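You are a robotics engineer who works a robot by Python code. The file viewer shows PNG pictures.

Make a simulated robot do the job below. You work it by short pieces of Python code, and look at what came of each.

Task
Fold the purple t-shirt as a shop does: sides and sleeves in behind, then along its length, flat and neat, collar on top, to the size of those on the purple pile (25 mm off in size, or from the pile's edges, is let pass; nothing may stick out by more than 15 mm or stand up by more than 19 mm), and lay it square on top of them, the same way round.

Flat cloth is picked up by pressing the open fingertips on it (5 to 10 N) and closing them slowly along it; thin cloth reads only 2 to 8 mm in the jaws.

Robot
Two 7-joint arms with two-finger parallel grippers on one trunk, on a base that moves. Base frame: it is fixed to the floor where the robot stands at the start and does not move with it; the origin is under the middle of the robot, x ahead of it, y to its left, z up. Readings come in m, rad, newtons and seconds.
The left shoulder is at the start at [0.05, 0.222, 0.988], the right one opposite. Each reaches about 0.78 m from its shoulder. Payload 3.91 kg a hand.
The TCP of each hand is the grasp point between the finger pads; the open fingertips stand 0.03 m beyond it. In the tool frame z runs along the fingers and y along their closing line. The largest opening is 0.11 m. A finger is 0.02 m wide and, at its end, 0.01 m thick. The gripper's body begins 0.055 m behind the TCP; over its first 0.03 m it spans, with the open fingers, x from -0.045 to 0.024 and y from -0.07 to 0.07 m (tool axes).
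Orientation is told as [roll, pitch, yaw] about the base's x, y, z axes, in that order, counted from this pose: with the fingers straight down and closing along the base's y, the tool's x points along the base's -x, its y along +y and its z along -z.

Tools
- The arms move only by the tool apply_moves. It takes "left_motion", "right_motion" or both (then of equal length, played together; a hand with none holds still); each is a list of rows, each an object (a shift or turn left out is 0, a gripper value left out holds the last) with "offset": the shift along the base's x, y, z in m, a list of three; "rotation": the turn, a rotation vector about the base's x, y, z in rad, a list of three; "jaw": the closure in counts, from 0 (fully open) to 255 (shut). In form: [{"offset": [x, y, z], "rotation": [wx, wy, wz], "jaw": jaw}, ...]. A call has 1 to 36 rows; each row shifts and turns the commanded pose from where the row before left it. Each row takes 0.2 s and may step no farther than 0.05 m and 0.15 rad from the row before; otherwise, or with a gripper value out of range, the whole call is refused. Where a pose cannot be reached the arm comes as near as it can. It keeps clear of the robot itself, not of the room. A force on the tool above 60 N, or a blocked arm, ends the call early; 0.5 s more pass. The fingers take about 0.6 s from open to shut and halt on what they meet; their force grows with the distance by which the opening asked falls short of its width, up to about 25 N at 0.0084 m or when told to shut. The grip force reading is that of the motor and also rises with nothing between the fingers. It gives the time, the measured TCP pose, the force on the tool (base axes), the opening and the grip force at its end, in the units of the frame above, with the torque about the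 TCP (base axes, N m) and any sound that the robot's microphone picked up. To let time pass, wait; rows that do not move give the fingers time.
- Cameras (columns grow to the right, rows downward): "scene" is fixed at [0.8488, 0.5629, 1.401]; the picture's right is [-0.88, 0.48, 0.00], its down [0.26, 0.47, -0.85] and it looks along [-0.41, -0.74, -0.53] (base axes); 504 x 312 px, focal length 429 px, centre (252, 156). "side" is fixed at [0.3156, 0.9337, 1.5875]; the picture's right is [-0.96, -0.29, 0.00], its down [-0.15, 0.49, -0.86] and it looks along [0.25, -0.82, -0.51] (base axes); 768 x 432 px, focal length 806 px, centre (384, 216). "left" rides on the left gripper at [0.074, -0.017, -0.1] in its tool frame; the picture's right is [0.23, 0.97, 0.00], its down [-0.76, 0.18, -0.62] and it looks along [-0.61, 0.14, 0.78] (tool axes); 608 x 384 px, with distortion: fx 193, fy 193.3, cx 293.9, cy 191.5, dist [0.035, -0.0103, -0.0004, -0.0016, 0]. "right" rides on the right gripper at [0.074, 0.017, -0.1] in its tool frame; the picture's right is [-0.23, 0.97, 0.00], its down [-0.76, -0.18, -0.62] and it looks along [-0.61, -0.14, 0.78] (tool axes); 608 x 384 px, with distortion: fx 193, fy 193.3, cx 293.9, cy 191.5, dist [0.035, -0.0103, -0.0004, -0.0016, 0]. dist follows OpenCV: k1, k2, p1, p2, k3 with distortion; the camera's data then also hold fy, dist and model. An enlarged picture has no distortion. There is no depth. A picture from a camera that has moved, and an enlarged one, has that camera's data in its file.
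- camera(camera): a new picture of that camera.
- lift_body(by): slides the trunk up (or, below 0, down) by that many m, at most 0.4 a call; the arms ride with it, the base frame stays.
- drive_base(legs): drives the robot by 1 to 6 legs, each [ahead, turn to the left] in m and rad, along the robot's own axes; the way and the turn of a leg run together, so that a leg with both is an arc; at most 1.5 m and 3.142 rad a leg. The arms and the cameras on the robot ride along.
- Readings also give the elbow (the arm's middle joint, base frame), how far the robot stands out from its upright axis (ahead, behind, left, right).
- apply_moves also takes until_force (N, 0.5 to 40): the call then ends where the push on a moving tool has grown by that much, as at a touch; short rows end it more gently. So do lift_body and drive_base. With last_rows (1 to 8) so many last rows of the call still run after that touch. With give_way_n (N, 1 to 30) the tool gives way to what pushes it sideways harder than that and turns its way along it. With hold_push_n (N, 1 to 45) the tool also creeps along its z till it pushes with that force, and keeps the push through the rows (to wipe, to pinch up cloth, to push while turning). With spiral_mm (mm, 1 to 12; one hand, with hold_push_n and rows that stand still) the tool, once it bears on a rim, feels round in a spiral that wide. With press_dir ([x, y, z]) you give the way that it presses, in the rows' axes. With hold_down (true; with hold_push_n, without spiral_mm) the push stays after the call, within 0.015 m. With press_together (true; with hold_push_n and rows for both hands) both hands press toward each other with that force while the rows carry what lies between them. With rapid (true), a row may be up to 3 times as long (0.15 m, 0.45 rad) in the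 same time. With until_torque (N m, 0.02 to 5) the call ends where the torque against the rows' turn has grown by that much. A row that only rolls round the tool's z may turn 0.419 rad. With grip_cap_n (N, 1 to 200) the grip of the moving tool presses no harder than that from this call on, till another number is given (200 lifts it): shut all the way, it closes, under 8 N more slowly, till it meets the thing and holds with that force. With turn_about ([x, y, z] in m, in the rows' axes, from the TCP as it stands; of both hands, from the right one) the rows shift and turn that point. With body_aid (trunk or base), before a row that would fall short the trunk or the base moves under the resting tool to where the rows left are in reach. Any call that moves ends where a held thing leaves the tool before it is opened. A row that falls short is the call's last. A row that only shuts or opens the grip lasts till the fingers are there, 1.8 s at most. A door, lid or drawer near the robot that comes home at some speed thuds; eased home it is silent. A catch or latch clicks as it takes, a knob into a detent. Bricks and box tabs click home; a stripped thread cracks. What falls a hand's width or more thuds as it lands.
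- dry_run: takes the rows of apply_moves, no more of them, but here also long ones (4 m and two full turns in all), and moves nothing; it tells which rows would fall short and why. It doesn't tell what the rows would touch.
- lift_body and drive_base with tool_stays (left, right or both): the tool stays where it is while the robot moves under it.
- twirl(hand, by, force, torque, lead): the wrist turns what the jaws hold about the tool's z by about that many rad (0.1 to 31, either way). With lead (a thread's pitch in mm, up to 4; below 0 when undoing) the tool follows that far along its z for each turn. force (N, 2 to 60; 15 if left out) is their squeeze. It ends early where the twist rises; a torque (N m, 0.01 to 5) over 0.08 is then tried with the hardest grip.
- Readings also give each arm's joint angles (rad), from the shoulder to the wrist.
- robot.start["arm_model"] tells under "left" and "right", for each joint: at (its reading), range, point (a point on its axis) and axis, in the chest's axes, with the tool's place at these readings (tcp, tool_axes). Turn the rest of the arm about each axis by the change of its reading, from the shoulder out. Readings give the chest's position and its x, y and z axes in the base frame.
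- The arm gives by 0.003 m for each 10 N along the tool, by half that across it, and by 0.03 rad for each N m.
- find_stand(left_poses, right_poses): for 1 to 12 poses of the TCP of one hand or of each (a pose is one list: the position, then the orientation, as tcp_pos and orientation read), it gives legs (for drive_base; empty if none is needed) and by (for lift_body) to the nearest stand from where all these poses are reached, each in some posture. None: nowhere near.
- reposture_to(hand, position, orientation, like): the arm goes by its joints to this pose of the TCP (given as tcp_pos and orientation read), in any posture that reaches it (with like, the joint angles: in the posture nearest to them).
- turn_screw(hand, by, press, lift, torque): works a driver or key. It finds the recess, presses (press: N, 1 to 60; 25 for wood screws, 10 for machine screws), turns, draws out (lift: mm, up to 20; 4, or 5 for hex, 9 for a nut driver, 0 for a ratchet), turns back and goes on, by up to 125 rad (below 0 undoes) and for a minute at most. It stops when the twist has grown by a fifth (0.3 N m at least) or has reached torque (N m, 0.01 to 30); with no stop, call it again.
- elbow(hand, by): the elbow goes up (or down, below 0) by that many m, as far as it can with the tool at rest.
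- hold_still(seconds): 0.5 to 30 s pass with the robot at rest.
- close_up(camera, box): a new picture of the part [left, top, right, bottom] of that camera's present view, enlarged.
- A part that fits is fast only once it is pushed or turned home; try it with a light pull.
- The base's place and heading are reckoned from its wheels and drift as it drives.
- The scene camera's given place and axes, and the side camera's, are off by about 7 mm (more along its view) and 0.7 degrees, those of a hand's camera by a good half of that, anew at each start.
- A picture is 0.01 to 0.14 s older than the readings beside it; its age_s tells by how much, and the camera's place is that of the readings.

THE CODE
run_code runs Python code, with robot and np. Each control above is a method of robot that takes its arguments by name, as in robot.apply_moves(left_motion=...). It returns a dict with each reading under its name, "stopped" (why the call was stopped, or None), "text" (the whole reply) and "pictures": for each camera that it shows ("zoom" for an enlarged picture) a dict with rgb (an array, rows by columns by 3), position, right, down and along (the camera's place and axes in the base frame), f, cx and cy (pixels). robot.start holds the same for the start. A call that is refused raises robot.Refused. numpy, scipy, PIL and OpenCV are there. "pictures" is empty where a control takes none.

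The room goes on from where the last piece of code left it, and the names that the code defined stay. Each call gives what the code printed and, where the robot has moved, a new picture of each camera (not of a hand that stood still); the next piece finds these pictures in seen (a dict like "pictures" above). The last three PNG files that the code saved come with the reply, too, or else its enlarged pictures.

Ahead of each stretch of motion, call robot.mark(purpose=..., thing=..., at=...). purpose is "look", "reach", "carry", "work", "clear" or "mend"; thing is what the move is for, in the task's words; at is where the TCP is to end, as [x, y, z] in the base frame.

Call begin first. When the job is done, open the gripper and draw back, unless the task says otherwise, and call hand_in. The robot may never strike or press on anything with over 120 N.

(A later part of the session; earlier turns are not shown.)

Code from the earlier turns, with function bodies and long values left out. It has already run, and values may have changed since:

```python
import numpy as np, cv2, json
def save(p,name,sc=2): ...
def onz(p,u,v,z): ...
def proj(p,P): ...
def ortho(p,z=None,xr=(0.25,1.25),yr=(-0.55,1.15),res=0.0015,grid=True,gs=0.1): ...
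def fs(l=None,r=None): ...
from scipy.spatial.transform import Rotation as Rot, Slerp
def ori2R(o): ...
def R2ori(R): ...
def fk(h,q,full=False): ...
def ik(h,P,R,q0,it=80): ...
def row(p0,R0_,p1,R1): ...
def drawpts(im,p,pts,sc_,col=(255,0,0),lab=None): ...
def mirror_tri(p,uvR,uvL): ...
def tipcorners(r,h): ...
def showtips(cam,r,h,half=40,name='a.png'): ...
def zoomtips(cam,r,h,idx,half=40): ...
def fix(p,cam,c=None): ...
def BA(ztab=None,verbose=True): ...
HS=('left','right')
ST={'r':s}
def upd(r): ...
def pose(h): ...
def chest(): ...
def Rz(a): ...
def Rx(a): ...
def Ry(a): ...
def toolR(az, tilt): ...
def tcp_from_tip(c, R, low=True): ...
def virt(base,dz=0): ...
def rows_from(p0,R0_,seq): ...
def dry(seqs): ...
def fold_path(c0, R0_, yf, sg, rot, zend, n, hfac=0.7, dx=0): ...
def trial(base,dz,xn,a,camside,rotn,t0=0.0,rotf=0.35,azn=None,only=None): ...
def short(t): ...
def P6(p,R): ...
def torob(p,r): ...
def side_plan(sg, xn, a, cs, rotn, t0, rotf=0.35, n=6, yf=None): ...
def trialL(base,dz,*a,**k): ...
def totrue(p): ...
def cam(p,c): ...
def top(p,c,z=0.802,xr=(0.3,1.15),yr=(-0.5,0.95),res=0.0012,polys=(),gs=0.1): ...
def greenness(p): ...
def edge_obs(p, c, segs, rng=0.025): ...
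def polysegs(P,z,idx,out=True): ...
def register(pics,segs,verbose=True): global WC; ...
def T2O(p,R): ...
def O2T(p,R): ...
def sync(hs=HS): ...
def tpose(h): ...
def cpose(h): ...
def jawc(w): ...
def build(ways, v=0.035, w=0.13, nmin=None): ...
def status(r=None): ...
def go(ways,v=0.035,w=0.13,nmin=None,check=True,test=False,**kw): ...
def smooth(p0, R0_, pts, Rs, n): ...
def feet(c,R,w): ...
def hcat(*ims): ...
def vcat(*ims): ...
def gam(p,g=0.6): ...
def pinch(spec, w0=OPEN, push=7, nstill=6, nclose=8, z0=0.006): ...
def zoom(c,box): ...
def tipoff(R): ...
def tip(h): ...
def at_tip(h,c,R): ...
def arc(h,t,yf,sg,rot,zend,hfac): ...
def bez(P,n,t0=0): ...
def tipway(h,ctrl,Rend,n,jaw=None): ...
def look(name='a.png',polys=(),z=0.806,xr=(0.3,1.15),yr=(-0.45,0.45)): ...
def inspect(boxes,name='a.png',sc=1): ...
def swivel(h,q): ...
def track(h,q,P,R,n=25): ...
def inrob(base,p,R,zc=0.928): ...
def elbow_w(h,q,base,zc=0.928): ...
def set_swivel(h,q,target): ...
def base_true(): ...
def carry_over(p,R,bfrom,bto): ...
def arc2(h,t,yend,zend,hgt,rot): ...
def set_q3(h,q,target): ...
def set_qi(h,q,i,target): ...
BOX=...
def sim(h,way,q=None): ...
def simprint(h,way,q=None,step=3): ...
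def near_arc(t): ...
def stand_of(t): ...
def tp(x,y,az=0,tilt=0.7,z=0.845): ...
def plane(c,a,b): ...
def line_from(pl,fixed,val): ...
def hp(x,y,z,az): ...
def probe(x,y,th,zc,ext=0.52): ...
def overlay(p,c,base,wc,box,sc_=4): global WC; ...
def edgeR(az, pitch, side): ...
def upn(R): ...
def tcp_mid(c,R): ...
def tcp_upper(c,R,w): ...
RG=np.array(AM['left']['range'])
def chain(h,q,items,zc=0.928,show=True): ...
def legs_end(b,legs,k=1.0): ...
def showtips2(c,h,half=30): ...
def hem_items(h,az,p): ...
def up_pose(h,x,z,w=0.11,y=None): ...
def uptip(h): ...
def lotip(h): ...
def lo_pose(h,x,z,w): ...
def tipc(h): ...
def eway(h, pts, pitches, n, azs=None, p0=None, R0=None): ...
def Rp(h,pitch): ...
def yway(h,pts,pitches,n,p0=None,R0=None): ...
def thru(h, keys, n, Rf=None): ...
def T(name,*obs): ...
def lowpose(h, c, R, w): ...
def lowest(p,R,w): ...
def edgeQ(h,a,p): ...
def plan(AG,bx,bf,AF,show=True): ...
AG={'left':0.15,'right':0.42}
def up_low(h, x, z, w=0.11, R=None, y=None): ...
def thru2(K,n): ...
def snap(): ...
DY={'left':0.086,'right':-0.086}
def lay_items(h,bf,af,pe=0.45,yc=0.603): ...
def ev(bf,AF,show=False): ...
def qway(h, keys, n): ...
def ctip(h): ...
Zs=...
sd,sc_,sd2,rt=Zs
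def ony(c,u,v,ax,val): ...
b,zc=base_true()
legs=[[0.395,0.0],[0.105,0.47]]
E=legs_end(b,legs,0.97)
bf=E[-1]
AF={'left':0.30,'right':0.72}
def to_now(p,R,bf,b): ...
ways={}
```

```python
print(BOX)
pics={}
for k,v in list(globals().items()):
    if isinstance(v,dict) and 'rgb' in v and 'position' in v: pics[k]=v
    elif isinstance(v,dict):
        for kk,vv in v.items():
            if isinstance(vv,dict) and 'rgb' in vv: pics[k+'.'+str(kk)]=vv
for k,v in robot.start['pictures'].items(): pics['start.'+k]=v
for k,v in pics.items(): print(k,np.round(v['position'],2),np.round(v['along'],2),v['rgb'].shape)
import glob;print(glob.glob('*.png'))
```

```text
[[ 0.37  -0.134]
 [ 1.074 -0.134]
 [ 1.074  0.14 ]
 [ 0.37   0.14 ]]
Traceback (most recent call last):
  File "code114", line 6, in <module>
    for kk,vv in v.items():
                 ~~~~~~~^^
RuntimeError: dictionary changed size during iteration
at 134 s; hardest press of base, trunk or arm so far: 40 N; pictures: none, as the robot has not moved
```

```python
def _find():
    out={}
    for k,v in list(globals().items()):
        if k in('pics','PICS'): continue
        if isinstance(v,dict) and 'rgb' in v and 'position' in v: out[k]=v
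        elif isinstance(v,dict):
            for kk,vv in list(v.items()):
                if isinstance(vv,dict) and 'rgb' in vv: out[k+'.'+str(kk)]=vv
    for k,v in robot.start['pictures'].items(): out['start.'+k]=v
    return out
PICS=_find()
for k,v in PICS.items(): print(k,np.round(v['position'],2),np.round(v['along'],2),v['rgb'].shape)
save(hcat(gam(PICS['start.left']['rgb']),gam(robot.camera(camera='left')['pictures']['left']['rgb'])),'a.png',1)
```

```text
(384, 608, 3)
P0.side [0.32 0.93 1.59] [ 0.25 -0.82 -0.51] (432, 768, 3)
zl [0.42 0.2  1.2 ] [ 0.61  0.14 -0.78] (384, 608, 3)
zr [ 0.24 -0.12  1.23] [ 0.61 -0.14 -0.78] (384, 608, 3)
z1 [-0.01  0.24  1.02] [ 0.1  -0.36 -0.93] (384, 608, 3)
z2 [0.27 0.12 1.03] [ 0.66  0.47 -0.58] (384, 608, 3)
z3 [0.42 0.2  1.2 ] [ 0.61  0.14 -0.78] (384, 608, 3)
sc [0.85 0.56 1.4 ] [-0.41 -0.74 -0.53] (312, 504, 3)
zs [0.32 0.93 1.59] [ 0.25 -0.82 -0.51] (432, 768, 3)
ta [0.85 0.56 1.4 ] [-0.41 -0.74 -0.53] (312, 504, 3)
tb [0.32 0.93 1.59] [ 0.25 -0.82 -0.51] (432, 768, 3)
tc [0.85 0.56 1.4 ] [-0.41 -0.74 -0.53] (312, 504, 3)
ZZ.('left', 0) [0.42 0.2  1.2 ] [ 0.61  0.14 -0.78] (384, 608, 3)
ZZ.('left', 1) [0.42 0.2  1.2 ] [ 0.61  0.14 -0.78] (384, 608, 3)
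ZZ.('right', 0) [ 0.24 -0.12  1.23] [ 0.61 -0.14 -0.78] (384, 608, 3)
ZZ.('right', 1) [ 0.24 -0.12  1.23] [ 0.61 -0.14 -0.78] (384, 608, 3)
ZL.('scene', 'hemR') [0.85 0.56 1.4 ] [-0.41 -0.74 -0.53] (240, 240, 3)
ZL.('scene', 'hemL') [0.85 0.56 1.4 ] [-0.41 -0.74 -0.53] (240, 240, 3)
ZL.('scene', 'slRtip') [0.85 0.56 1.4 ] [-0.41 -0.74 -0.53] (240, 240, 3)
ZL.('scene', 'slRlow') [0.85 0.56 1.4 ] [-0.41 -0.74 -0.53] (240, 240, 3)
ZL.('scene', 'pitR') [0.85 0.56 1.4 ] [-0.41 -0.74 -0.53] (240, 240, 3)
ZL.('scene', 'tabR') [0.85 0.56 1.4 ] [-0.41 -0.74 -0.53] (240, 240, 3)
ZL.('side', 'hemR') [0.32 0.93 1.59] [ 0.25 -0.82 -0.51] (240, 240, 3)
ZL.('side', 'slRtip') [0.32 0.93 1.59] [ 0.25 -0.82 -0.51] (240, 240, 3)
ZL.('side', 'slRlow') [0.32 0.93 1.59] [ 0.25 -0.82 -0.51] (240, 240, 3)
ZL.('side', 'pitR') [0.32 0.93 1.59] [ 0.25 -0.82 -0.51] (240, 240, 3)
ZL.('side', 'pitL') [0.32 0.93 1.59] [ 0.25 -0.82 -0.51] (240, 240, 3)
ZL.('left', 'slRtip') [0.42 0.2  1.2 ] [ 0.61  0.14 -0.78] (240, 240, 3)
ZL.('left', 'slRlow') [0.42 0.2  1.2 ] [ 0.61  0.14 -0.78] (240, 240, 3)
ZL.('left', 'pitL') [0.42 0.2  1.2 ] [ 0.61  0.14 -0.78] (240, 240, 3)
ZL.('right', 'hemR') [ 0.24 -0.12  1.23] [ 0.61 -0.14 -0.78] (240, 240, 3)
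ZL.('right', 'hemL') [ 0.24 -0.12  1.23] [ 0.61 -0.14 -0.78] (240, 240, 3)
ZL.('right', 'tabR') [ 0.24 -0.12  1.23] [ 0.61 -0.14 -0.78] (240, 240, 3)
fl [0.42 0.2  1.19] [ 0.61  0.14 -0.78] (384, 608, 3)
fr [ 0.24 -0.12  1.22] [ 0.61 -0.14 -0.78] (384, 608, 3)
fz [0.31 0.94 1.59] [ 0.25 -0.82 -0.51] (432, 768, 3)
P1.scene [0.85 0.56 1.4 ] [-0.41 -0.74 -0.53] (312, 504, 3)
P1.right [ 0.48 -0.07  1.23] [ 0.62 -0.01 -0.78] (384, 608, 3)
P1.left [0.58 0.28 1.2 ] [ 0.57  0.26 -0.78] (384, 608, 3)
P1.side [0.32 0.93 1.59] [ 0.25 -0.82 -0.51] (432, 768, 3)
f0 [ 0.24 -0.12  1.22] [ 0.61 -0.14 -0.78] (384, 608, 3)
a0 [0.85 0.56 1.4 ] [-0.4  -0.75 -0.53] (312, 504, 3)
a1 [0.74 0.42 1.4 ] [-0.54 -0.65 -0.53] (312, 504, 3)
zl1 [0.58 0.28 1.2 ] [ 0.57  0.26 -0.78] (384, 608, 3)
zr1 [ 0.48 -0.07  1.23] [ 0.62 -0.01 -0.78] (384, 608, 3)
fl1 [0.59 0.28 1.19] [ 0.57  0.26 -0.78] (384, 608, 3)
fr1 [ 0.48 -0.07  1.22] [ 0.62 -0.01 -0.78] (384, 608, 3)
P2.scene [0.85 0.56 1.4 ] [-0.41 -0.74 -0.53] (312, 504, 3)
P2.right [0.48 0.06 1.17] [ 0.55  0.29 -0.78] (384, 608, 3)
P2.left [0.4  0.42 1.14] [ 0.37  0.51 -0.78] (384, 608, 3)
P2.side [0.32 0.93 1.59] [ 0.25 -0.82 -0.51] (432, 768, 3)
ta2 [0.85 0.56 1.4 ] [-0.41 -0.74 -0.53] (312, 504, 3)
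P3.scene [0.85 0.56 1.4 ] [-0.41 -0.74 -0.53] (312, 504, 3)
P3.right [0.89 0.33 1.  ] [-0.07  0.13 -0.99] (384, 608, 3)
P3.left [0.42 0.22 1.  ] [-0.15  0.25 -0.96] (384, 608, 3)
P3.side [0.32 0.93 1.59] [ 0.25 -0.82 -0.51] (432, 768, 3)
P4.scene [0.85 0.56 1.4 ] [-0.41 -0.74 -0.53] (312, 504, 3)
P4.right [0.91 0.08 1.09] [-0.06  0.29 -0.96] (384, 608, 3)
P4.left [0.44 0.07 1.02] [-0.15  0.45 -0.88] (384, 608, 3)
P4.side [0.32 0.93 1.59] [ 0.25 -0.82 -0.51] (432, 768, 3)
P5.scene [0.85 0.56 1.4 ] [-0.41 -0.74 -0.53] (312, 504, 3)
P5.right [ 0.91 -0.08  0.97] [-0.05  0.43 -0.9 ] (384, 608, 3)
P5.left [ 0.44 -0.    0.96] [-0.14  0.6  -0.78] (384, 608, 3)
P5.side [0.32 0.93 1.59] [ 0.25 -0.82 -0.51] (432, 768, 3)
pr [ 0.59 -0.02  1.03] [ 0.16 -0.55 -0.82] (384, 608, 3)
pl [0.59 0.05 1.04] [ 0.26  0.39 -0.88] (384, 608, 3)
P6_.scene [0.85 0.56 1.4 ] [-0.41 -0.74 -0.53] (312, 504, 3)
P6_.right [ 0.88 -0.07  0.98] [-0.05 -0.15 -0.99] (384, 608, 3)
P6_.left [ 0.43 -0.01  0.97] [-0.15  0.35 -0.93] (384, 608, 3)
P6_.side [0.32 0.93 1.59] [ 0.25 -0.82 -0.51] (432, 768, 3)
B_ [0.31 0.94 1.59] [ 0.25 -0.82 -0.51] (432, 768, 3)
C_ [ 0.43 -0.01  0.96] [-0.14  0.35 -0.93] (384, 608, 3)
D_ [ 0.88 -0.08  0.97] [-0.05 -0.16 -0.99] (384, 608, 3)
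E_ [0.85 0.56 1.4 ] [-0.4  -0.75 -0.53] (312, 504, 3)
F_ [0.85 0.56 1.4 ] [-0.4  -0.75 -0.53] (312, 504, 3)
P7.scene [0.85 0.56 1.4 ] [-0.41 -0.74 -0.53] (312, 504, 3)
P7.right [ 0.87 -0.02  0.97] [-0.41 -0.46 -0.78] (384, 608, 3)
P7.left [ 0.44 -0.02  0.99] [-0.14  0.3  -0.94] (384, 608, 3)
P7.side [0.32 0.93 1.59] [ 0.25 -0.82 -0.51] (432, 768, 3)
P8.scene [0.85 0.56 1.4 ] [-0.41 -0.74 -0.53] (312, 504, 3)
P8.right [0.46 0.16 1.05] [ 0.24 -0.17 -0.96] (384, 608, 3)
P8.left [0.6  0.61 1.05] [ 0.1  -0.09 -0.99] (384, 608, 3)
P8.side [0.32 0.93 1.59] [ 0.25 -0.82 -0.51] (432, 768, 3)
zp [0.6  0.61 1.05] [ 0.1  -0.09 -0.99] (384, 608, 3)
ZP [0.62 0.6  1.03] [ 0.1  -0.09 -0.99] (384, 608, 3)
P9.scene [0.85 0.56 1.4 ] [-0.41 -0.74 -0.53] (312, 504, 3)
P9.right [ 0.43 -0.2   1.05] [-0.13 -0.26 -0.96] (384, 608, 3)
P9.left [ 0.89 -0.28  1.05] [-0.07 -0.11 -0.99] (384, 608, 3)
P9.side [0.32 0.93 1.59] [ 0.25 -0.82 -0.51] (432, 768, 3)
PA.scene [0.85 0.56 1.4 ] [-0.41 -0.74 -0.53] (312, 504, 3)
PA.right [ 0.44 -0.    0.96] [-0.14 -0.3  -0.94] (384, 608, 3)
PA.left [ 0.94 -0.07  1.  ] [-0.42  0.46 -0.78] (384, 608, 3)
PA.side [0.32 0.93 1.59] [ 0.25 -0.82 -0.51] (432, 768, 3)
PB.scene [0.85 0.56 1.4 ] [-0.41 -0.74 -0.53] (312, 504, 3)
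PB.right [0.44 0.01 0.99] [-0.14 -0.23 -0.96] (384, 608, 3)
PB.left [0.87 0.03 0.97] [-0.41  0.46 -0.79] (384, 608, 3)
PB.side [0.32 0.93 1.59] [ 0.25 -0.82 -0.51] (432, 768, 3)
c2 [0.41 0.43 1.13] [ 0.37  0.5  -0.78] (384, 608, 3)
c3 [0.42 0.22 0.99] [-0.14  0.25 -0.96] (384, 608, 3)
c4 [0.44 0.08 1.01] [-0.14  0.45 -0.88] (384, 608, 3)
c5 [ 0.44 -0.    0.94] [-0.14  0.6  -0.79] (384, 608, 3)
c2r [0.48 0.06 1.16] [ 0.55  0.29 -0.78] (384, 608, 3)
sd [0.31 0.94 1.59] [ 0.25 -0.82 -0.51] (432, 768, 3)
PC.left [ 0.6  -0.27  1.03] [ 0.81 -0.05 -0.58] (384, 608, 3)
PC.right [ 0.45 -0.    1.02] [-0.14 -0.34 -0.93] (384, 608, 3)
PD.scene [0.85 0.56 1.4 ] [-0.41 -0.74 -0.53] (312, 504, 3)
PD.right [-0.01  0.24  1.02] [ 0.1  -0.36 -0.93] (384, 608, 3)
PD.left [0.27 0.12 1.03] [ 0.66  0.47 -0.58] (384, 608, 3)
PD.side [0.32 0.93 1.59] [ 0.25 -0.82 -0.51] (432, 768, 3)
za [0.85 0.56 1.4 ] [-0.41 -0.74 -0.53] (312, 504, 3)
zb [0.32 0.93 1.59] [ 0.25 -0.82 -0.51] (432, 768, 3)
Z1 [-0.01  0.23  1.02] [ 0.11 -0.36 -0.93] (384, 608, 3)
sc_ [0.85 0.56 1.4 ] [-0.4  -0.75 -0.53] (312, 504, 3)
lf [0.59 0.05 1.03] [ 0.25  0.39 -0.89] (384, 608, 3)
rt [ 0.25 -0.03  1.2 ] [ 0.75 -0.23 -0.62] (384, 608, 3)
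sd2 [0.31 0.94 1.59] [ 0.25 -0.82 -0.51] (432, 768, 3)
sc2 [0.85 0.56 1.4 ] [-0.4  -0.75 -0.53] (312, 504, 3)
lf2 [0.59 0.05 1.03] [ 0.25  0.39 -0.89] (384, 608, 3)
rt2 [ 0.6  -0.03  1.03] [ 0.17 -0.55 -0.82] (384, 608, 3)
S0.side [0.31 0.94 1.59] [ 0.25 -0.82 -0.51] (432, 768, 3)
S0.scene [0.85 0.56 1.4 ] [-0.4  -0.75 -0.53] (312, 504, 3)
vv [0.85 0.56 1.4 ] [-0.41 -0.74 -0.53] (312, 504, 3)
start.scene [0.85 0.56 1.4 ] [-0.41 -0.74 -0.53] (312, 504, 3)
start.right [ 0.24 -0.12  1.23] [ 0.61 -0.14 -0.78] (384, 608, 3)
start.left [0.42 0.2  1.2 ] [ 0.61  0.14 -0.78] (384, 608, 3)
start.side [0.32 0.93 1.59] [ 0.25 -0.82 -0.51] (432, 768, 3)
Traceback (most recent call last):
  File "code115", line 13, in <module>
    save(hcat(gam(PICS['start.left']['rgb']),gam(robot.camera(camera='left')['pictures']['left']['rgb'])),'a.png',1)
              ~~~^^^^^^^^^^^^^^^^^^^^^^^^^^^
  File "code32", line 8, in gam
    p=dict(p);p['rgb']=np.clip((p['rgb']/255.)**g*255,0,255).astype(np.uint8);return p
ValueError: dictionary update sequence element #0 has length 608; 2 is required
at 134 s; hardest press of base, trunk or arm so far: 40 N; pictures: none, as the robot has not moved
```

```python
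ks=['P3.left','P4.left','P5.left','P8.left','PD.left','PB.left']
ims=[gam(PICS[k])['rgb'] for k in ks]
save(vcat(hcat(*ims[:2]),hcat(*ims[2:4]),hcat(*ims[4:])),'a.png',1)
```

```text
at 134 s; hardest press of base, trunk or arm so far: 40 N; pictures: a.png
```

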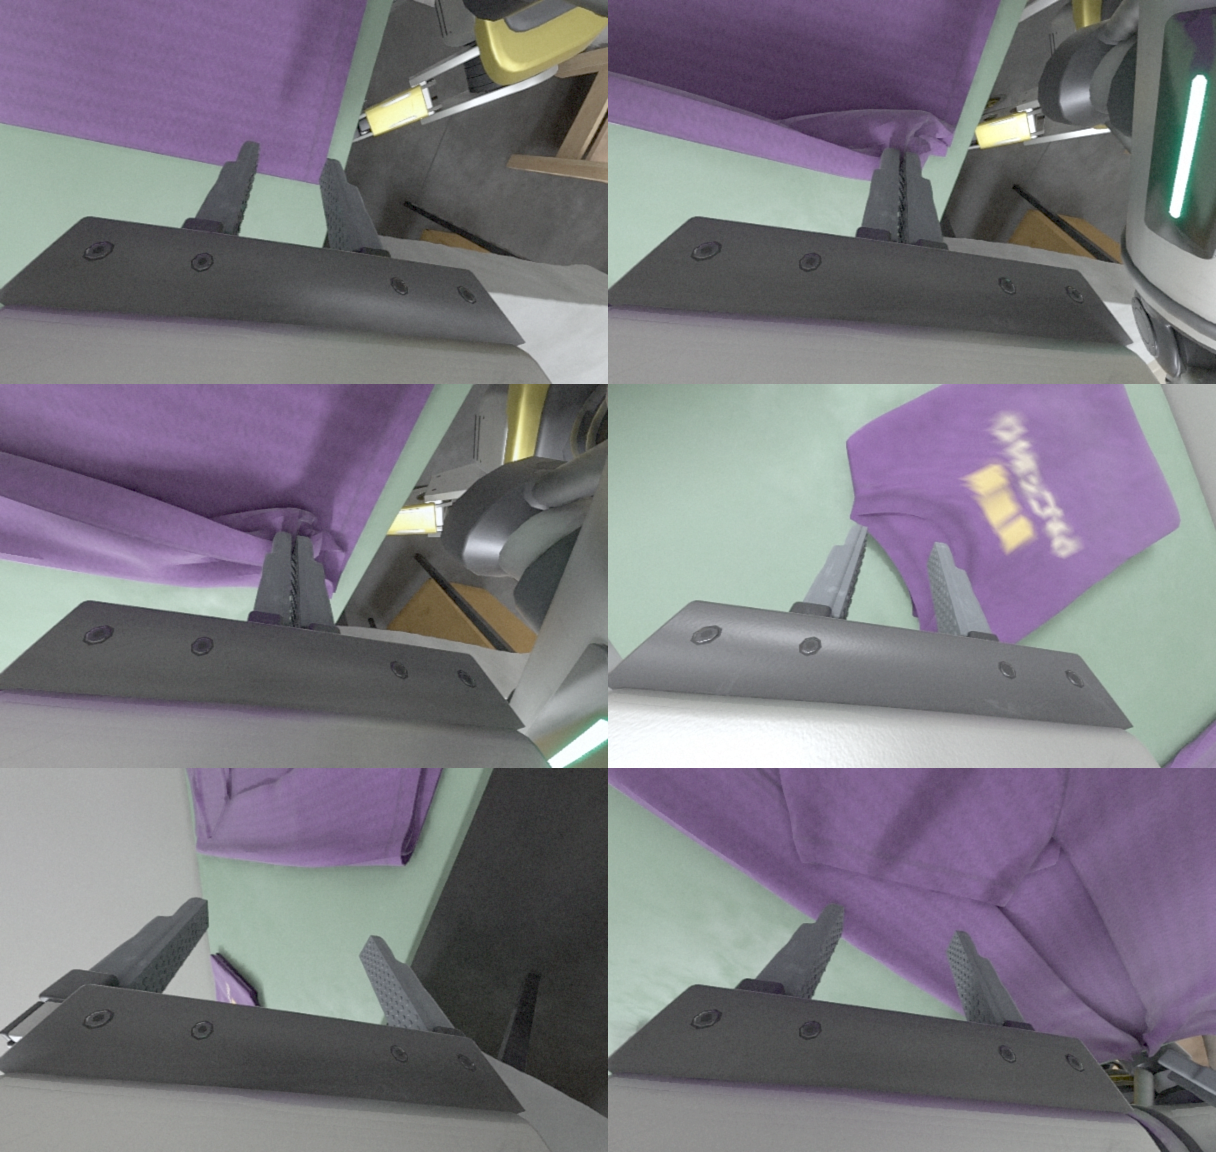

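```python
ks=['PD.right','P2.left','start.left','P8.right','P3.right','P9.right']
ims=[gam(PICS[k])['rgb'] for k in ks]
save(vcat(hcat(*ims[:2]),hcat(*ims[2:4]),hcat(*ims[4:])),'a.png',1)
print(PICS['PD.right']['right'],PICS['PD.right']['down'])
```

```text
[ 0.8987  0.4333 -0.0678] [ 0.4262 -0.8265  0.3677]
at 134 s; hardest press of base, trunk or arm so far: 40 N; pictures: a.png
```

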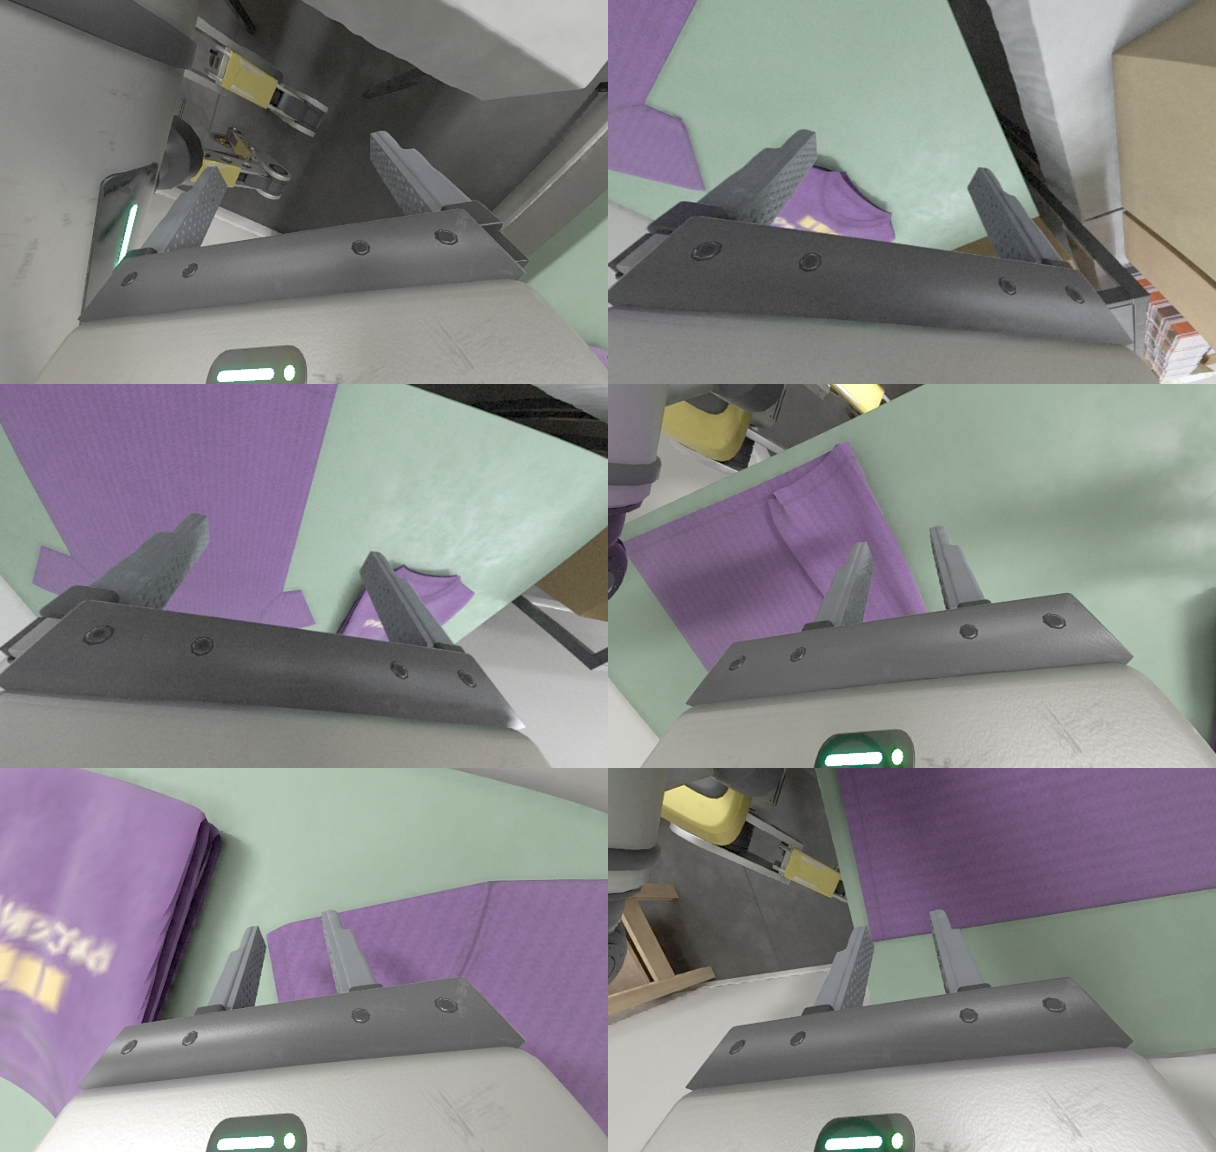

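```python
c2=PICS['c2']
A_=onz(c2,505,52,0.76);B_=onz(c2,515,207,0.76);C_2=onz(c2,577,0,0.76)
print('corner',A_,'along',B_,C_2)
for z in (0.8,0.85,0.9,0.95,1.0,1.05): print(z,proj(c2,np.array([[A_[0],A_[1],z],[B_[0],B_[1],z]])).round(0).tolist())
im=cv2.resize(gam(PICS['P2.left'])['rgb'][:,380:],None,fx=2.5,fy=2.5,interpolation=cv2.INTER_CUBIC);save(im,'a.png',1)
```

```text
corner [0.16710224 0.63807894 0.76      ] along [0.16677152 1.04177452 0.76      ] [0.07878171 0.62738947 0.76      ]
0.8 [[529.0, 54.0], [530.0, 218.0]]
0.85 [[567.0, 58.0], [551.0, 235.0]]
0.9 [[616.0, 66.0], [576.0, 255.0]]
0.95 [[1930294.0, 1933192.0], [604.0, 278.0]]
1.0 [[1930294.0, 1933192.0], [633.0, 305.0]]
1.05 [[1930294.0, 1933192.0], [1930294.0, 1933192.0]]
at 134 s; hardest press of base, trunk or arm so far: 40 N; pictures: a.png
```

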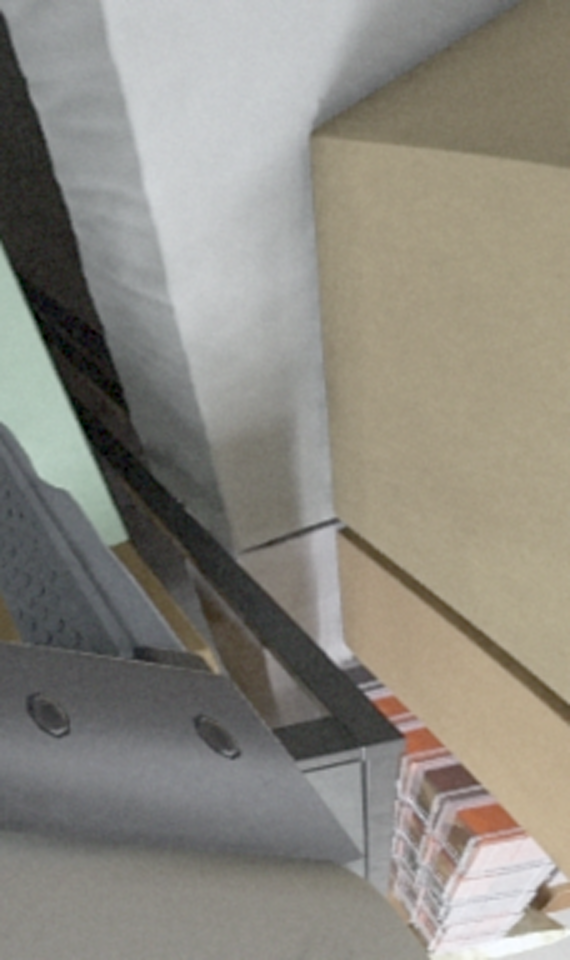

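```python
def jac(h,q):
    p0,R0=fk(h,q);J=np.zeros((6,7))
    for i in range(7):
        d=q.copy();d[i]+=1e-5;p,R=fk(h,d);J[:3,i]=(p-p0)/1e-5;J[3:,i]=Rot.from_matrix(R@R0.T).as_rotvec()/1e-5
    return J
def set_sw(h,q,sw):
    p0,R0=fk(h,q);q=q.copy()
    for it in range(200):
        d=sw-swivel(h,q)
        if abs(d)<0.7: break
        n=np.linalg.svd(jac(h,q))[2][-1];s=np.sign(swivel(h,q+0.01*n)-swivel(h,q))*np.sign(d)
        q,e=ik(h,p0,R0,q+s*n*0.02,10)
    return q
def boxd(e):
    # distance in plan from the box (corner 0.167,0.638; near face slanting to y 0.60 at x -0.15)
    a=np.array([0.167,0.638]);b_=np.array([-0.15,0.60]);c=np.array([0.167,1.04]);p=np.array(e[:2]);o=[]
    for u,v in((a,b_),(a,c)):
        t=np.clip((p-u)@(v-u)/((v-u)@(v-u)),0,1);o.append(np.linalg.norm(p-u-t*(v-u)))
    return min(o)
def runlay(h,q,bf,af,p0,show=True,yc=0.597,xo=0.575):
    y=yc+DY[h];res=[]
    for n,x,z,pt in [('over',xo,1.15,p0),('touch',0.60,1.105,p0),('m1',0.67,1.04,0.7*p0+0.3*0.45),('m2',0.78,0.945,0.3*p0+0.7*0.45),('end',0.865,0.88,0.45),('flip',0.89,0.93,0.3)]:
        R=edgeQ(h,af,pt);q,e=track(h,q,*inrob(bf,tcp_mid([x,y,z],R),R,zc),n=10);el=elbow_w(h,q,bf,zc);m=np.minimum(q-RG[:,0],RG[:,1]-q)
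        if show: print('   %-6s'%n,q.round(2),'e%.3f marg %.2f'%(e,m.min()),el.round(3),'sw %d'%swivel(h,q),'box %.3f'%boxd(el) if h=='left' else '')
    return q
q0={h:np.array(ST['r'][h+'_joint angles']) for h in HS}
for p0,af in [(0.55,0.3),(0.8,0.3),(0.8,0.45)]:
    R=edgeQ('left',af,p0);q,e=track('left',q0['left'],*inrob(bf,tcp_mid([0.575,0.683,1.15],R),R,zc),n=20)
    for sw in (None,-55,45):
        print('pitch',p0,'az',af,'sw',sw);runlay('left',q if sw is None else set_sw('left',q,sw),bf,af,p0)
```

```text
pitch 0.55 az 0.3 sw None
   over   [ 2.48  1.   -1.69  1.38 -1.52  1.29 -1.44] e0.000 marg 0.49 [0.183 0.611 1.065] sw -15 box 0.031
   touch  [ 2.4   1.04 -1.73  1.48 -1.57  1.18 -1.36] e0.000 marg 0.57 [0.184 0.619 1.049] sw -10 box 0.026
   m1     [ 2.23  0.97 -1.79  1.48 -1.69  0.95 -1.24] e0.000 marg 0.74 [0.219 0.622 1.037] sw 0 box 0.055
   m2     [ 1.96  0.72 -1.86  1.22 -1.85  0.64 -1.1 ] e0.000 marg 0.71 [0.307 0.606 1.013] sw 10 box 0.143
   end    [ 1.73  0.41 -1.81  0.73 -1.73  0.46 -1.28] e0.000 marg 0.69 [0.394 0.557 0.968] sw 12 box 0.241
   flip   [ 1.72  0.31 -1.72  0.54 -1.64  0.37 -1.41] e0.000 marg 0.50 [0.414 0.535 0.968] sw 8 box 0.267
pitch 0.55 az 0.3 sw -55
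   over   [ 1.83  0.82 -0.63  1.38 -2.04  1.72 -1.53] e0.000 marg 0.29 [0.275 0.623 0.998] sw -54 box 0.109
   touch  [ 1.69  0.86 -0.63  1.48 -2.05  1.62 -1.47] e0.000 marg 0.38 [0.272 0.63  0.968] sw -48 box 0.106
   m1     [ 1.52  0.8  -0.68  1.48 -2.16  1.41 -1.42] e0.000 marg 0.60 [0.293 0.625 0.932] sw -41 box 0.126
   m2     [ 1.38  0.6  -0.78  1.22 -2.34  1.07 -1.42] e0.000 marg 0.52 [0.346 0.596 0.895] sw -38 box 0.184
   end    [ 1.41  0.33 -0.82  0.73 -2.38  0.75 -1.55] e0.000 marg 0.49 [0.407 0.544 0.895] sw -40 box 0.258
   flip   [ 1.5   0.24 -0.79  0.54 -2.34  0.58 -1.62] e0.000 marg 0.50 [0.426 0.524 0.92 ] sw -43 box 0.283
pitch 0.55 az 0.3 sw 45
   over   [ 2.95  0.84 -2.48  1.38 -1.07  0.97 -1.54] e0.000 marg 0.02 [0.144 0.563 1.129] sw 14 box 0.072
   touch  [ 2.89  0.86 -2.52  1.48 -1.15  0.84 -1.45] e0.000 marg 0.05 [0.152 0.571 1.121] sw 18 box 0.064
   m1     [ 2.68  0.77 -2.54  1.48 -1.27  0.59 -1.28] e0.000 marg 0.03 [0.203 0.575 1.118] sw 29 box 0.072
   m2     [ 2.29  0.53 -2.53  1.22 -1.4   0.31 -1.06] e0.000 marg 0.03 [0.314 0.563 1.088] sw 43 box 0.165
   end    [ 1.89  0.33 -2.31  0.73 -1.26  0.29 -1.32] e0.000 marg 0.26 [0.399 0.541 1.004] sw 39 box 0.252
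   flip   [ 1.83  0.27 -2.15  0.54 -1.19  0.26 -1.47] e0.000 marg 0.41 [0.415 0.527 0.991] sw 31 box 0.272
pitch 0.8 az 0.3 sw None
   over   [ 2.47  0.81 -1.7   1.09 -1.47  1.54 -1.6 ] e0.000 marg 0.47 [0.224 0.588 1.099] sw -11 box 0.076
   touch  [ 2.4   0.85 -1.72  1.22 -1.5   1.44 -1.53] e0.000 marg 0.57 [0.225 0.6   1.08 ] sw -7 box 0.069
   m1     [ 2.23  0.85 -1.76  1.31 -1.59  1.14 -1.38] e0.000 marg 0.74 [0.247 0.611 1.053] sw 0 box 0.084
   m2     [ 1.95  0.68 -1.81  1.16 -1.77  0.74 -1.21] e0.000 marg 0.76 [0.316 0.601 1.014] sw 8 box 0.154
   end    [ 1.72  0.41 -1.78  0.73 -1.75  0.47 -1.29] e0.000 marg 0.69 [0.394 0.558 0.966] sw 10 box 0.240
   flip   [ 1.72  0.31 -1.7   0.54 -1.67  0.37 -1.41] e0.000 marg 0.50 [0.414 0.535 0.967] sw 6 box 0.267
pitch 0.8 az 0.3 sw -55
   over   [ 1.99  0.66 -0.71  1.09 -2.14  1.92 -1.7 ] e0.000 marg 0.08 [0.305 0.596 1.041] sw -54 box 0.144
   touch  [ 1.85  0.7  -0.7   1.22 -2.12  1.85 -1.63] e0.000 marg 0.15 [0.308 0.607 1.007] sw -50 box 0.144
   m1     [ 1.62  0.69 -0.69  1.31 -2.18  1.59 -1.53] e0.000 marg 0.41 [0.321 0.611 0.955] sw -44 box 0.156
   m2     [ 1.42  0.55 -0.75  1.16 -2.34  1.16 -1.48] e0.000 marg 0.52 [0.359 0.589 0.902] sw -41 box 0.198
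   end    [ 1.4   0.32 -0.78  0.73 -2.41  0.76 -1.56] e0.000 marg 0.46 [0.409 0.542 0.892] sw -42 box 0.260
   flip   [ 1.49  0.23 -0.74  0.54 -2.37  0.59 -1.63] e0.000 marg 0.50 [0.427 0.522 0.918] sw -46 box 0.284
pitch 0.8 az 0.3 sw 45
   over   [ 2.88  0.6  -2.6   1.09 -0.8   1.19 -1.77] e0.000 marg -0.03 [0.19  0.526 1.166] sw 30 box 0.114
   touch  [ 2.81  0.66 -2.54  1.22 -0.93  1.09 -1.66] e0.000 marg 0.03 [0.195 0.545 1.15 ] sw 28 box 0.097
   m1     [ 2.64  0.65 -2.54  1.31 -1.05  0.78 -1.49] e0.000 marg 0.03 [0.229 0.558 1.133] sw 34 box 0.101
   m2     [ 2.29  0.49 -2.54  1.16 -1.18  0.39 -1.27] e0.000 marg 0.03 [0.322 0.556 1.091] sw 45 box 0.175
   end    [ 1.91  0.31 -2.4   0.73 -1.14  0.26 -1.36] e0.000 marg 0.17 [0.401 0.536 1.009] sw 44 box 0.256
   flip   [ 1.84  0.26 -2.23  0.54 -1.09  0.24 -1.5 ] e0.000 marg 0.33 [0.416 0.524 0.994] sw 36 box 0.274
pitch 0.8 az 0.45 sw None
   over   [ 2.52  0.81 -1.77  1.21 -1.58  1.51 -1.48] e0.000 marg 0.45 [0.218 0.585 1.104] sw -5 box 0.073
   touch  [ 2.45  0.84 -1.8   1.33 -1.62  1.42 -1.39] e0.000 marg 0.52 [0.221 0.596 1.088] sw -1 box 0.069
   m1     [ 2.28  0.82 -1.84  1.39 -1.75  1.16 -1.2 ] e0.000 marg 0.69 [0.249 0.605 1.064] sw 5 box 0.088
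   m2     [ 2.    0.64 -1.9   1.21 -2.    0.8  -0.93] e0.000 marg 0.66 [0.324 0.592 1.026] sw 14 box 0.164
   end    [ 1.76  0.37 -1.9   0.78 -2.09  0.54 -0.85] e0.000 marg 0.67 [0.401 0.548 0.975] sw 17 box 0.250
   flip   [ 1.76  0.27 -1.86  0.6  -2.1   0.43 -0.84] e0.000 marg 0.56 [0.419 0.527 0.977] sw 15 box 0.275
pitch 0.8 az 0.45 sw -55
   over   [ 1.93  0.63 -0.65  1.21 -2.33  1.97 -1.66] e0.000 marg 0.04 [0.318 0.594 1.029] sw -54 box 0.157
   touch  [ 1.79  0.66 -0.64  1.33 -2.32  1.91 -1.6 ] e0.000 marg 0.10 [0.322 0.603 0.995] sw -50 box 0.159
   m1     [ 1.57  0.64 -0.65  1.4  -2.4   1.66 -1.48] e0.000 marg 0.35 [0.336 0.604 0.943] sw -45 box 0.172
   m2     [ 1.38  0.49 -0.72  1.21 -2.59  1.23 -1.36] e0.000 marg 0.27 [0.371 0.578 0.891] sw -42 box 0.212
   end    [ 1.37  0.27 -0.76  0.78 -2.72  0.81 -1.33] e0.000 marg 0.14 [0.416 0.531 0.883] sw -44 box 0.271
   flip   [ 1.46  0.19 -0.74  0.6  -2.75  0.64 -1.3 ] e0.000 marg 0.12 [0.433 0.513 0.91 ] sw -46 box 0.294
pitch 0.8 az 0.45 sw 45
   over   [ 2.92  0.59 -2.59  1.21 -1.    1.15 -1.59] e0.000 marg -0.02 [0.184 0.52  1.17 ] sw 32 box 0.119
   touch  [ 2.84  0.64 -2.54  1.33 -1.14  1.07 -1.47] e0.000 marg 0.03 [0.192 0.538 1.156] sw 31 box 0.103
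   m1     [ 2.66  0.62 -2.54  1.39 -1.31  0.79 -1.22] e0.000 marg 0.03 [0.233 0.55  1.141] sw 37 box 0.110
   m2     [ 2.3   0.44 -2.54  1.21 -1.63  0.48 -0.8 ] e0.000 marg 0.03 [0.33  0.546 1.097] sw 47 box 0.187
   end    [ 1.95  0.24 -2.5   0.78 -1.7   0.32 -0.68] e0.000 marg 0.06 [0.411 0.519 1.02 ] sw 51 box 0.271
   flip   [ 1.91  0.18 -2.46  0.6  -1.68  0.26 -0.68] e0.000 marg 0.10 [0.424 0.506 1.01 ] sw 49 box 0.289
at 134 s; hardest press of base, trunk or arm so far: 40 N; pictures: none, as the robot has not moved
```

```python
ways={};th=-0.25
for h in HS:
    Q=Rz(b[2]);ctr=Q@np.array([0.52,0.12,0])+[b[0],b[1],1.16]
    c=ctr+Rz(b[2]+th)@np.array([0,DY[h],0]);R1=Rz(b[2]+th)@edgeQ(h,(AG[h]+AF[h])/2,0.62);c0=ctip(h)
    W=smooth(c0,cpose(h)[1],[(c0+c)/2+[0.01,0.0,0.02],c],[R1],13)
    ways[h]=[(tcp_mid(c_,R_),R_) for c_,R_ in W];print(h,c.round(3));simprint(h,ways[h],step=5)
robot.mark(purpose='carry',thing='folded purple t-shirt to the purple pile',at=[float(x) for x in ways['right'][-1][0]])
r=go(ways)
if r and not r['stopped']:
    el=np.array(r['left_elbow']);rel=Rz(-b[2])[:2,:2]@(el[:2]-b[:2]+[0,-0.007]);print('left elbow rel',rel)
    print('least box distance on the drive',min(boxd(Rz(e[2])[:2,:2]@rel+e[:2]) for e in E))
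```

```text
left [0.283 0.304 1.16 ]
   [ 2.38  0.15 -1.77  1.06 -1.71  1.38 -0.64] e0.0000 elbow [0.    0.352 1.14 ] sw 28 rob [0.26 0.25 0.21]
   [ 2.45  0.41 -1.73  1.26 -1.65  1.4  -0.79] e0.0000 elbow [-0.026  0.428  1.142] sw 19 rob [0.23 0.32 0.21]
   [ 2.51  0.63 -1.7   1.4  -1.59  1.44 -0.94] e0.0000 elbow [-0.055  0.487  1.128] sw 8 rob [0.2  0.38 0.2 ]
right [0.239 0.138 1.16 ]
   [ 2.38  0.56 -1.79  1.29 -1.29  0.94 -0.95] e0.0000 elbow [-0.029 -0.26   1.114] sw 13 rob [ 0.23 -0.36  0.19]
   [ 2.51  0.42 -1.8   1.37 -1.33  0.99 -0.63] e0.0000 elbow [-0.045 -0.223  1.15 ] sw 25 rob [ 0.22 -0.33  0.22]
   [ 2.62  0.28 -1.79  1.41 -1.33  1.04 -0.36] e0.0000 elbow [-0.063 -0.182  1.177] sw 38 rob [ 0.2  -0.29  0.25]
t 137.2 stopped None chest [-0.2578, 0.1166, 0.9278]
left tcp [0.2594 0.3036 1.177 ] err [ 0.9 -0.2  0. ] 0.003 F [-2.7, -2.8, -1.6] w 0.0086 25.2 elbow [-0.05, 0.495, 1.13] q [2.513, 0.632, -1.709, 1.398, -1.578, 1.429, -0.942]
right tcp [0.216  0.1283 1.1741] err [ 1.   0.7 -0.6] 0.005 F [1.9, 2.1, -0.9] w 0.0112 22.1 elbow [-0.067, -0.171, 1.18] q [2.63, 0.272, -1.817, 1.401, -1.306, 1.028, -0.377]
["left joints allow a turn about the tool's z of: [1.92, -3.84]", "right joints allow a turn about the tool's z of: [3.665, -2.618]", 'hardest press of base, trunk or arm so far: 40 N', 'stops so far: 2']
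left elbow rel [0.20618566 0.38375969]
least box distance on the drive 0.11917697909245252
at 137 s; hardest press of base, trunk or arm so far: 40 N; pictures: scene, right, left, side
```

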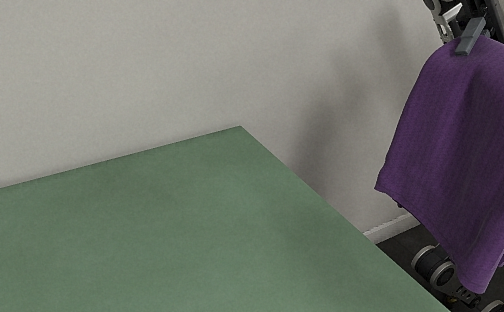

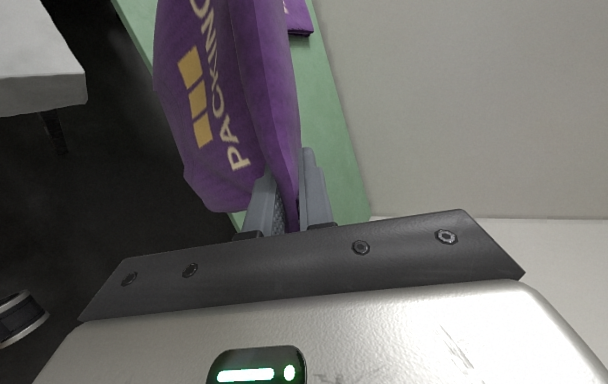

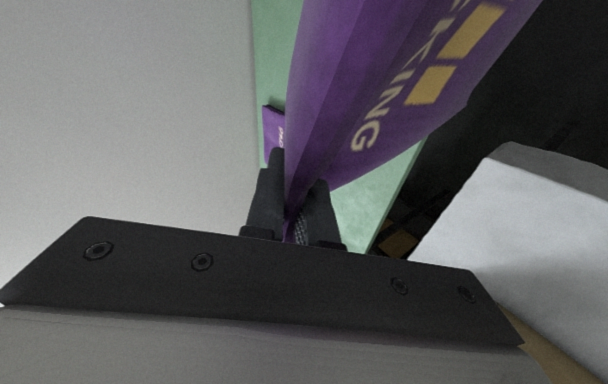

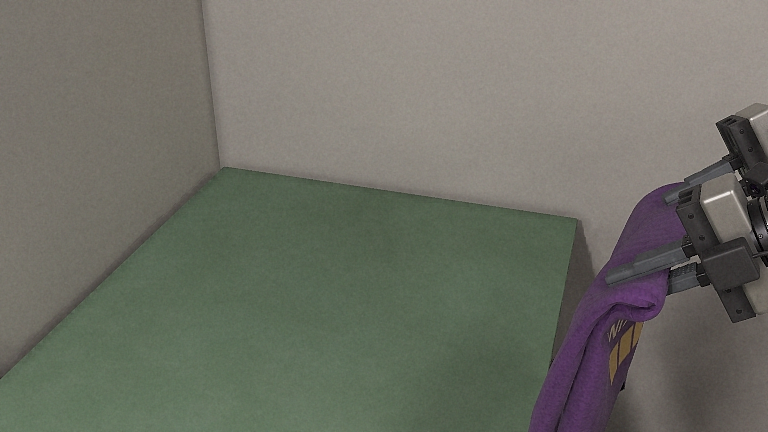

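```python
pl=cam(robot.camera(camera='left')['pictures']['left'],'left')
for uv in [(499,303),(550,335),(606,371),(487,157),(560,180),(412,258)]: print(uv,onz(pl,*uv,0.76).round(3))
print(robot.dry_run(left_motion=[{}])['text'][:200]); print(ST['r']['stands out'])
```

```text
(499, 303) [0.072 0.631 0.76 ]
(550, 335) [0.001 0.619 0.76 ]
(606, 371) [-0.068  0.607  0.76 ]
(487, 157) [0.243 0.38  0.76 ]
(560, 180) [0.154 0.373 0.76 ]
(412, 258) [0.231 0.687 0.76 ]
every row is in reach
[0.55, 0.29, 0.45, 0.35]
at 139 s; hardest press of base, trunk or arm so far: 40 N; pictures: scene, side
```

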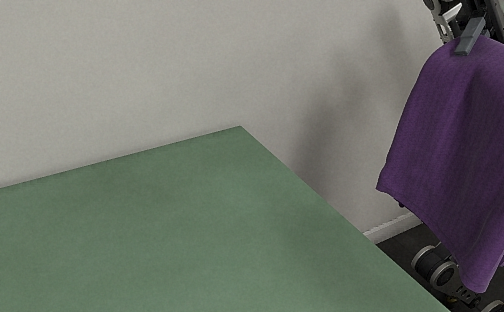

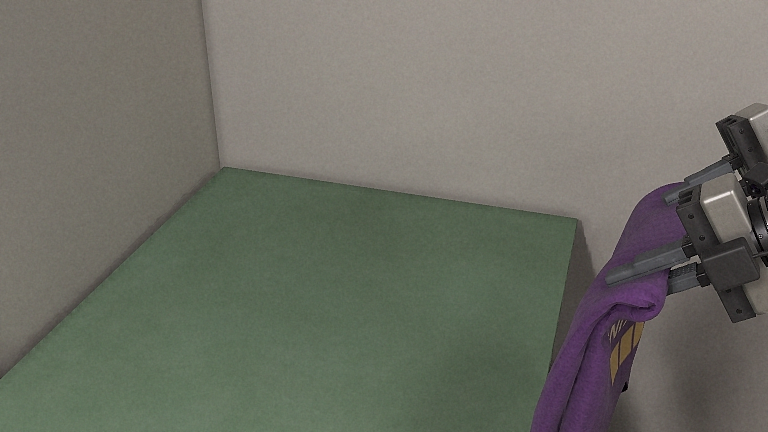

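```python
legs=[[0.39,0.0],[0.105,0.465]]
robot.mark(purpose='carry',thing='folded purple t-shirt to the purple pile',at=[0.64,0.37,1.175])
r=upd(robot.drive_base(legs=legs));sync();status();print(base_true())
for h in HS: print(h,tipc(h).round(4))
```

```text
t 146.2 stopped stopped in leg 2: the robot was blocked (the scanner: something stands in the base's way); the commanded pose is now the measured one chest [0.1789, 0.1161, 0.9278]
left tcp [0.6288 0.4336 1.1769] err [0. 0. 0.] 0.0 F [-1.2, -2.0, -2.4] w 0.0086 24.7 elbow [0.284, 0.535, 1.13] q [2.513, 0.632, -1.71, 1.4, -1.58, 1.429, -0.942]
right tcp [0.6321 0.2533 1.1737] err [0. 0. 0.] 0.0 F [0.5, 2.9, -0.2] w 0.0112 22.0 elbow [0.437, -0.114, 1.18] q [2.628, 0.272, -1.817, 1.403, -1.309, 1.025, -0.374]
['hardest press of base, trunk or arm so far: 40 N', 'stops so far: 3', "stopped in leg 2: the robot was blocked (the scanner: something stands in the base's way); the commanded pose is now the measured one"]
(array([0.17674825, 0.11041446, 0.24734067]), np.float64(0.9278))
left [0.6526 0.4402 1.1599]
right [0.6527 0.2694 1.159 ]
at 146 s; hardest press of base, trunk or arm so far: 40 N; pictures: scene, right, left, side
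```

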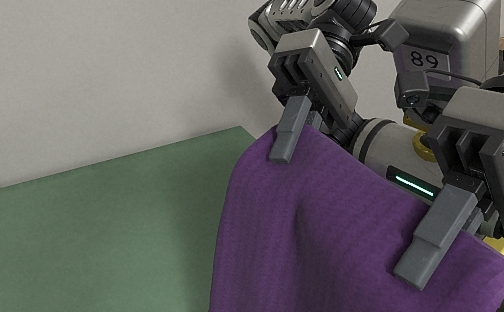

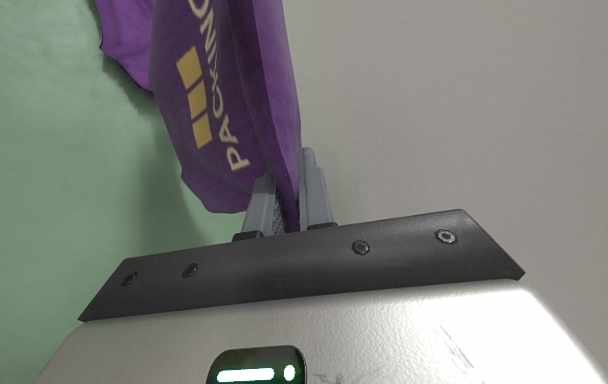

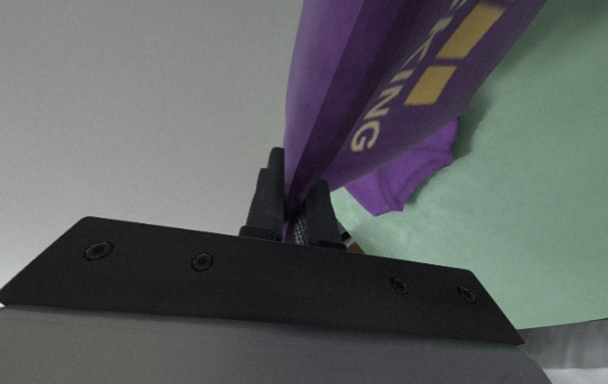

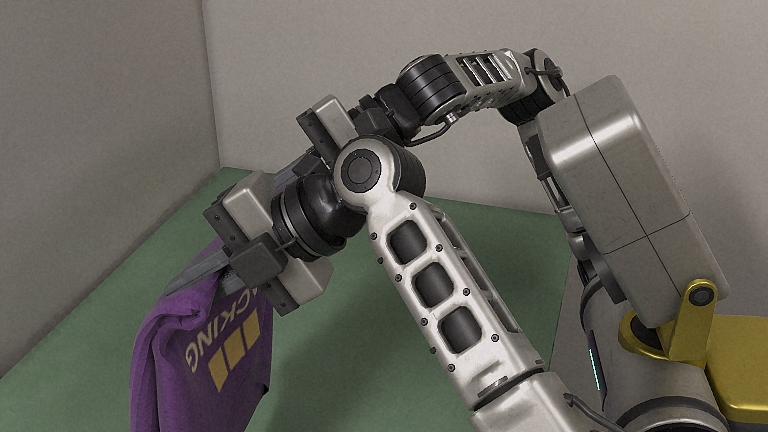

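```python
def PO(c,R):
    p,Ro=T2O(tcp_mid(c,R),R);return P6(p,Ro)
for xe,pe in [(0.865,0.3),(0.84,0.3),(0.82,0.2),(0.80,0.2)]:
    L={h:[PO([0.60,0.597+DY[h],1.105],edgeQ(h,a,0.55)),PO([xe,0.60+DY[h],0.89],edgeQ(h,a,pe))] for h,a in (('left',0.4),('right',0.8))}
    t=fs(L['left'],L['right']);print(xe,stand_of(t))
for x,y,th in [(0.18,0.118,0.25),(0.18,0.118,0.45),(0.23,0.125,0.45),(0.23,0.09,0.45),(0.23,0.06,0.45),(0.20,0.09,0.45),(0.23,0.125,0.2),(0.23,0.125,0.0),(0.26,0.06,0.45)]:
    print((x,y,th),probe(x,y,th,0.928,0.575))
```

```text
0.865 legs: None
by: None
0.84 legs: None
by: None
0.82 legs: None
by: None
0.8 legs: None
by: None
(0.18, 0.118, 0.25) legs: None
by: None
(0.18, 0.118, 0.45) legs: None
by: None
(0.23, 0.125, 0.45) legs: None
by: None
(0.23, 0.09, 0.45) legs: None
by: None
(0.23, 0.06, 0.45) legs: None
by: None
(0.2, 0.09, 0.45) legs: None
by: None
(0.23, 0.125, 0.2) legs: None
by: None
(0.23, 0.125, 0.0) legs: None
by: None
(0.26, 0.06, 0.45) legs: None
by: None
at 146 s; hardest press of base, trunk or arm so far: 40 N; pictures: scene, side
```

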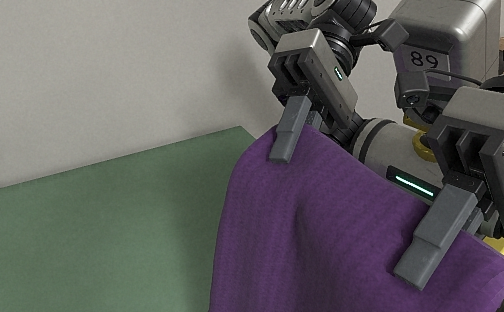

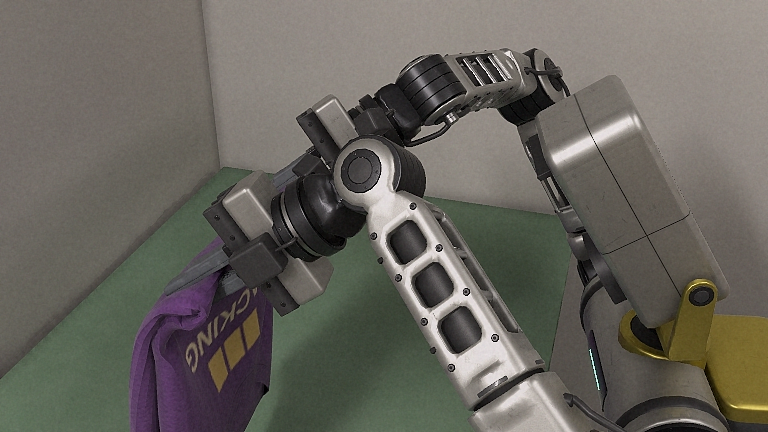

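```python
import time
t0=time.time()
for ext in (0.52,0.55):
  for x,y,th in [(0.178,0.118,0.234),(0.18,0.118,0.45),(0.23,0.125,0.45),(0.23,0.06,0.45),(0.23,0.125,0.0)]:
    print(ext,(x,y,th),probe(x,y,th,0.928,ext))
for xe,pe in [(0.78,0.2),(0.75,0.2),(0.70,0.2)]:
    L={h:[PO([xe,0.60+DY[h],0.90],edgeQ(h,a,pe))] for h,a in (('left',0.4),('right',0.8))}
    t=fs(L['left'],L['right']);print(xe,stand_of(t))
print(time.time()-t0)
```

```text
0.52 (0.178, 0.118, 0.234) [0.178 0.118 0.234 0.928]
0.52 (0.18, 0.118, 0.45) legs: None
by: None
0.52 (0.23, 0.125, 0.45) legs: None
by: None
0.52 (0.23, 0.06, 0.45) legs: None
by: None
0.52 (0.23, 0.125, 0.0) legs: None
by: None
0.55 (0.178, 0.118, 0.234) [0.178 0.118 0.234 0.928]
0.55 (0.18, 0.118, 0.45) legs: None
by: None
0.55 (0.23, 0.125, 0.45) legs: None
by: None
0.55 (0.23, 0.06, 0.45) legs: None
by: None
0.55 (0.23, 0.125, 0.0) legs: None
by: None
0.78 legs: None
by: None
0.75 [0.178 0.118 0.234 0.928]
0.7 [0.178 0.118 0.234 0.928]
1.6511578559875488
at 146 s; hardest press of base, trunk or arm so far: 40 N; pictures: scene, side
```

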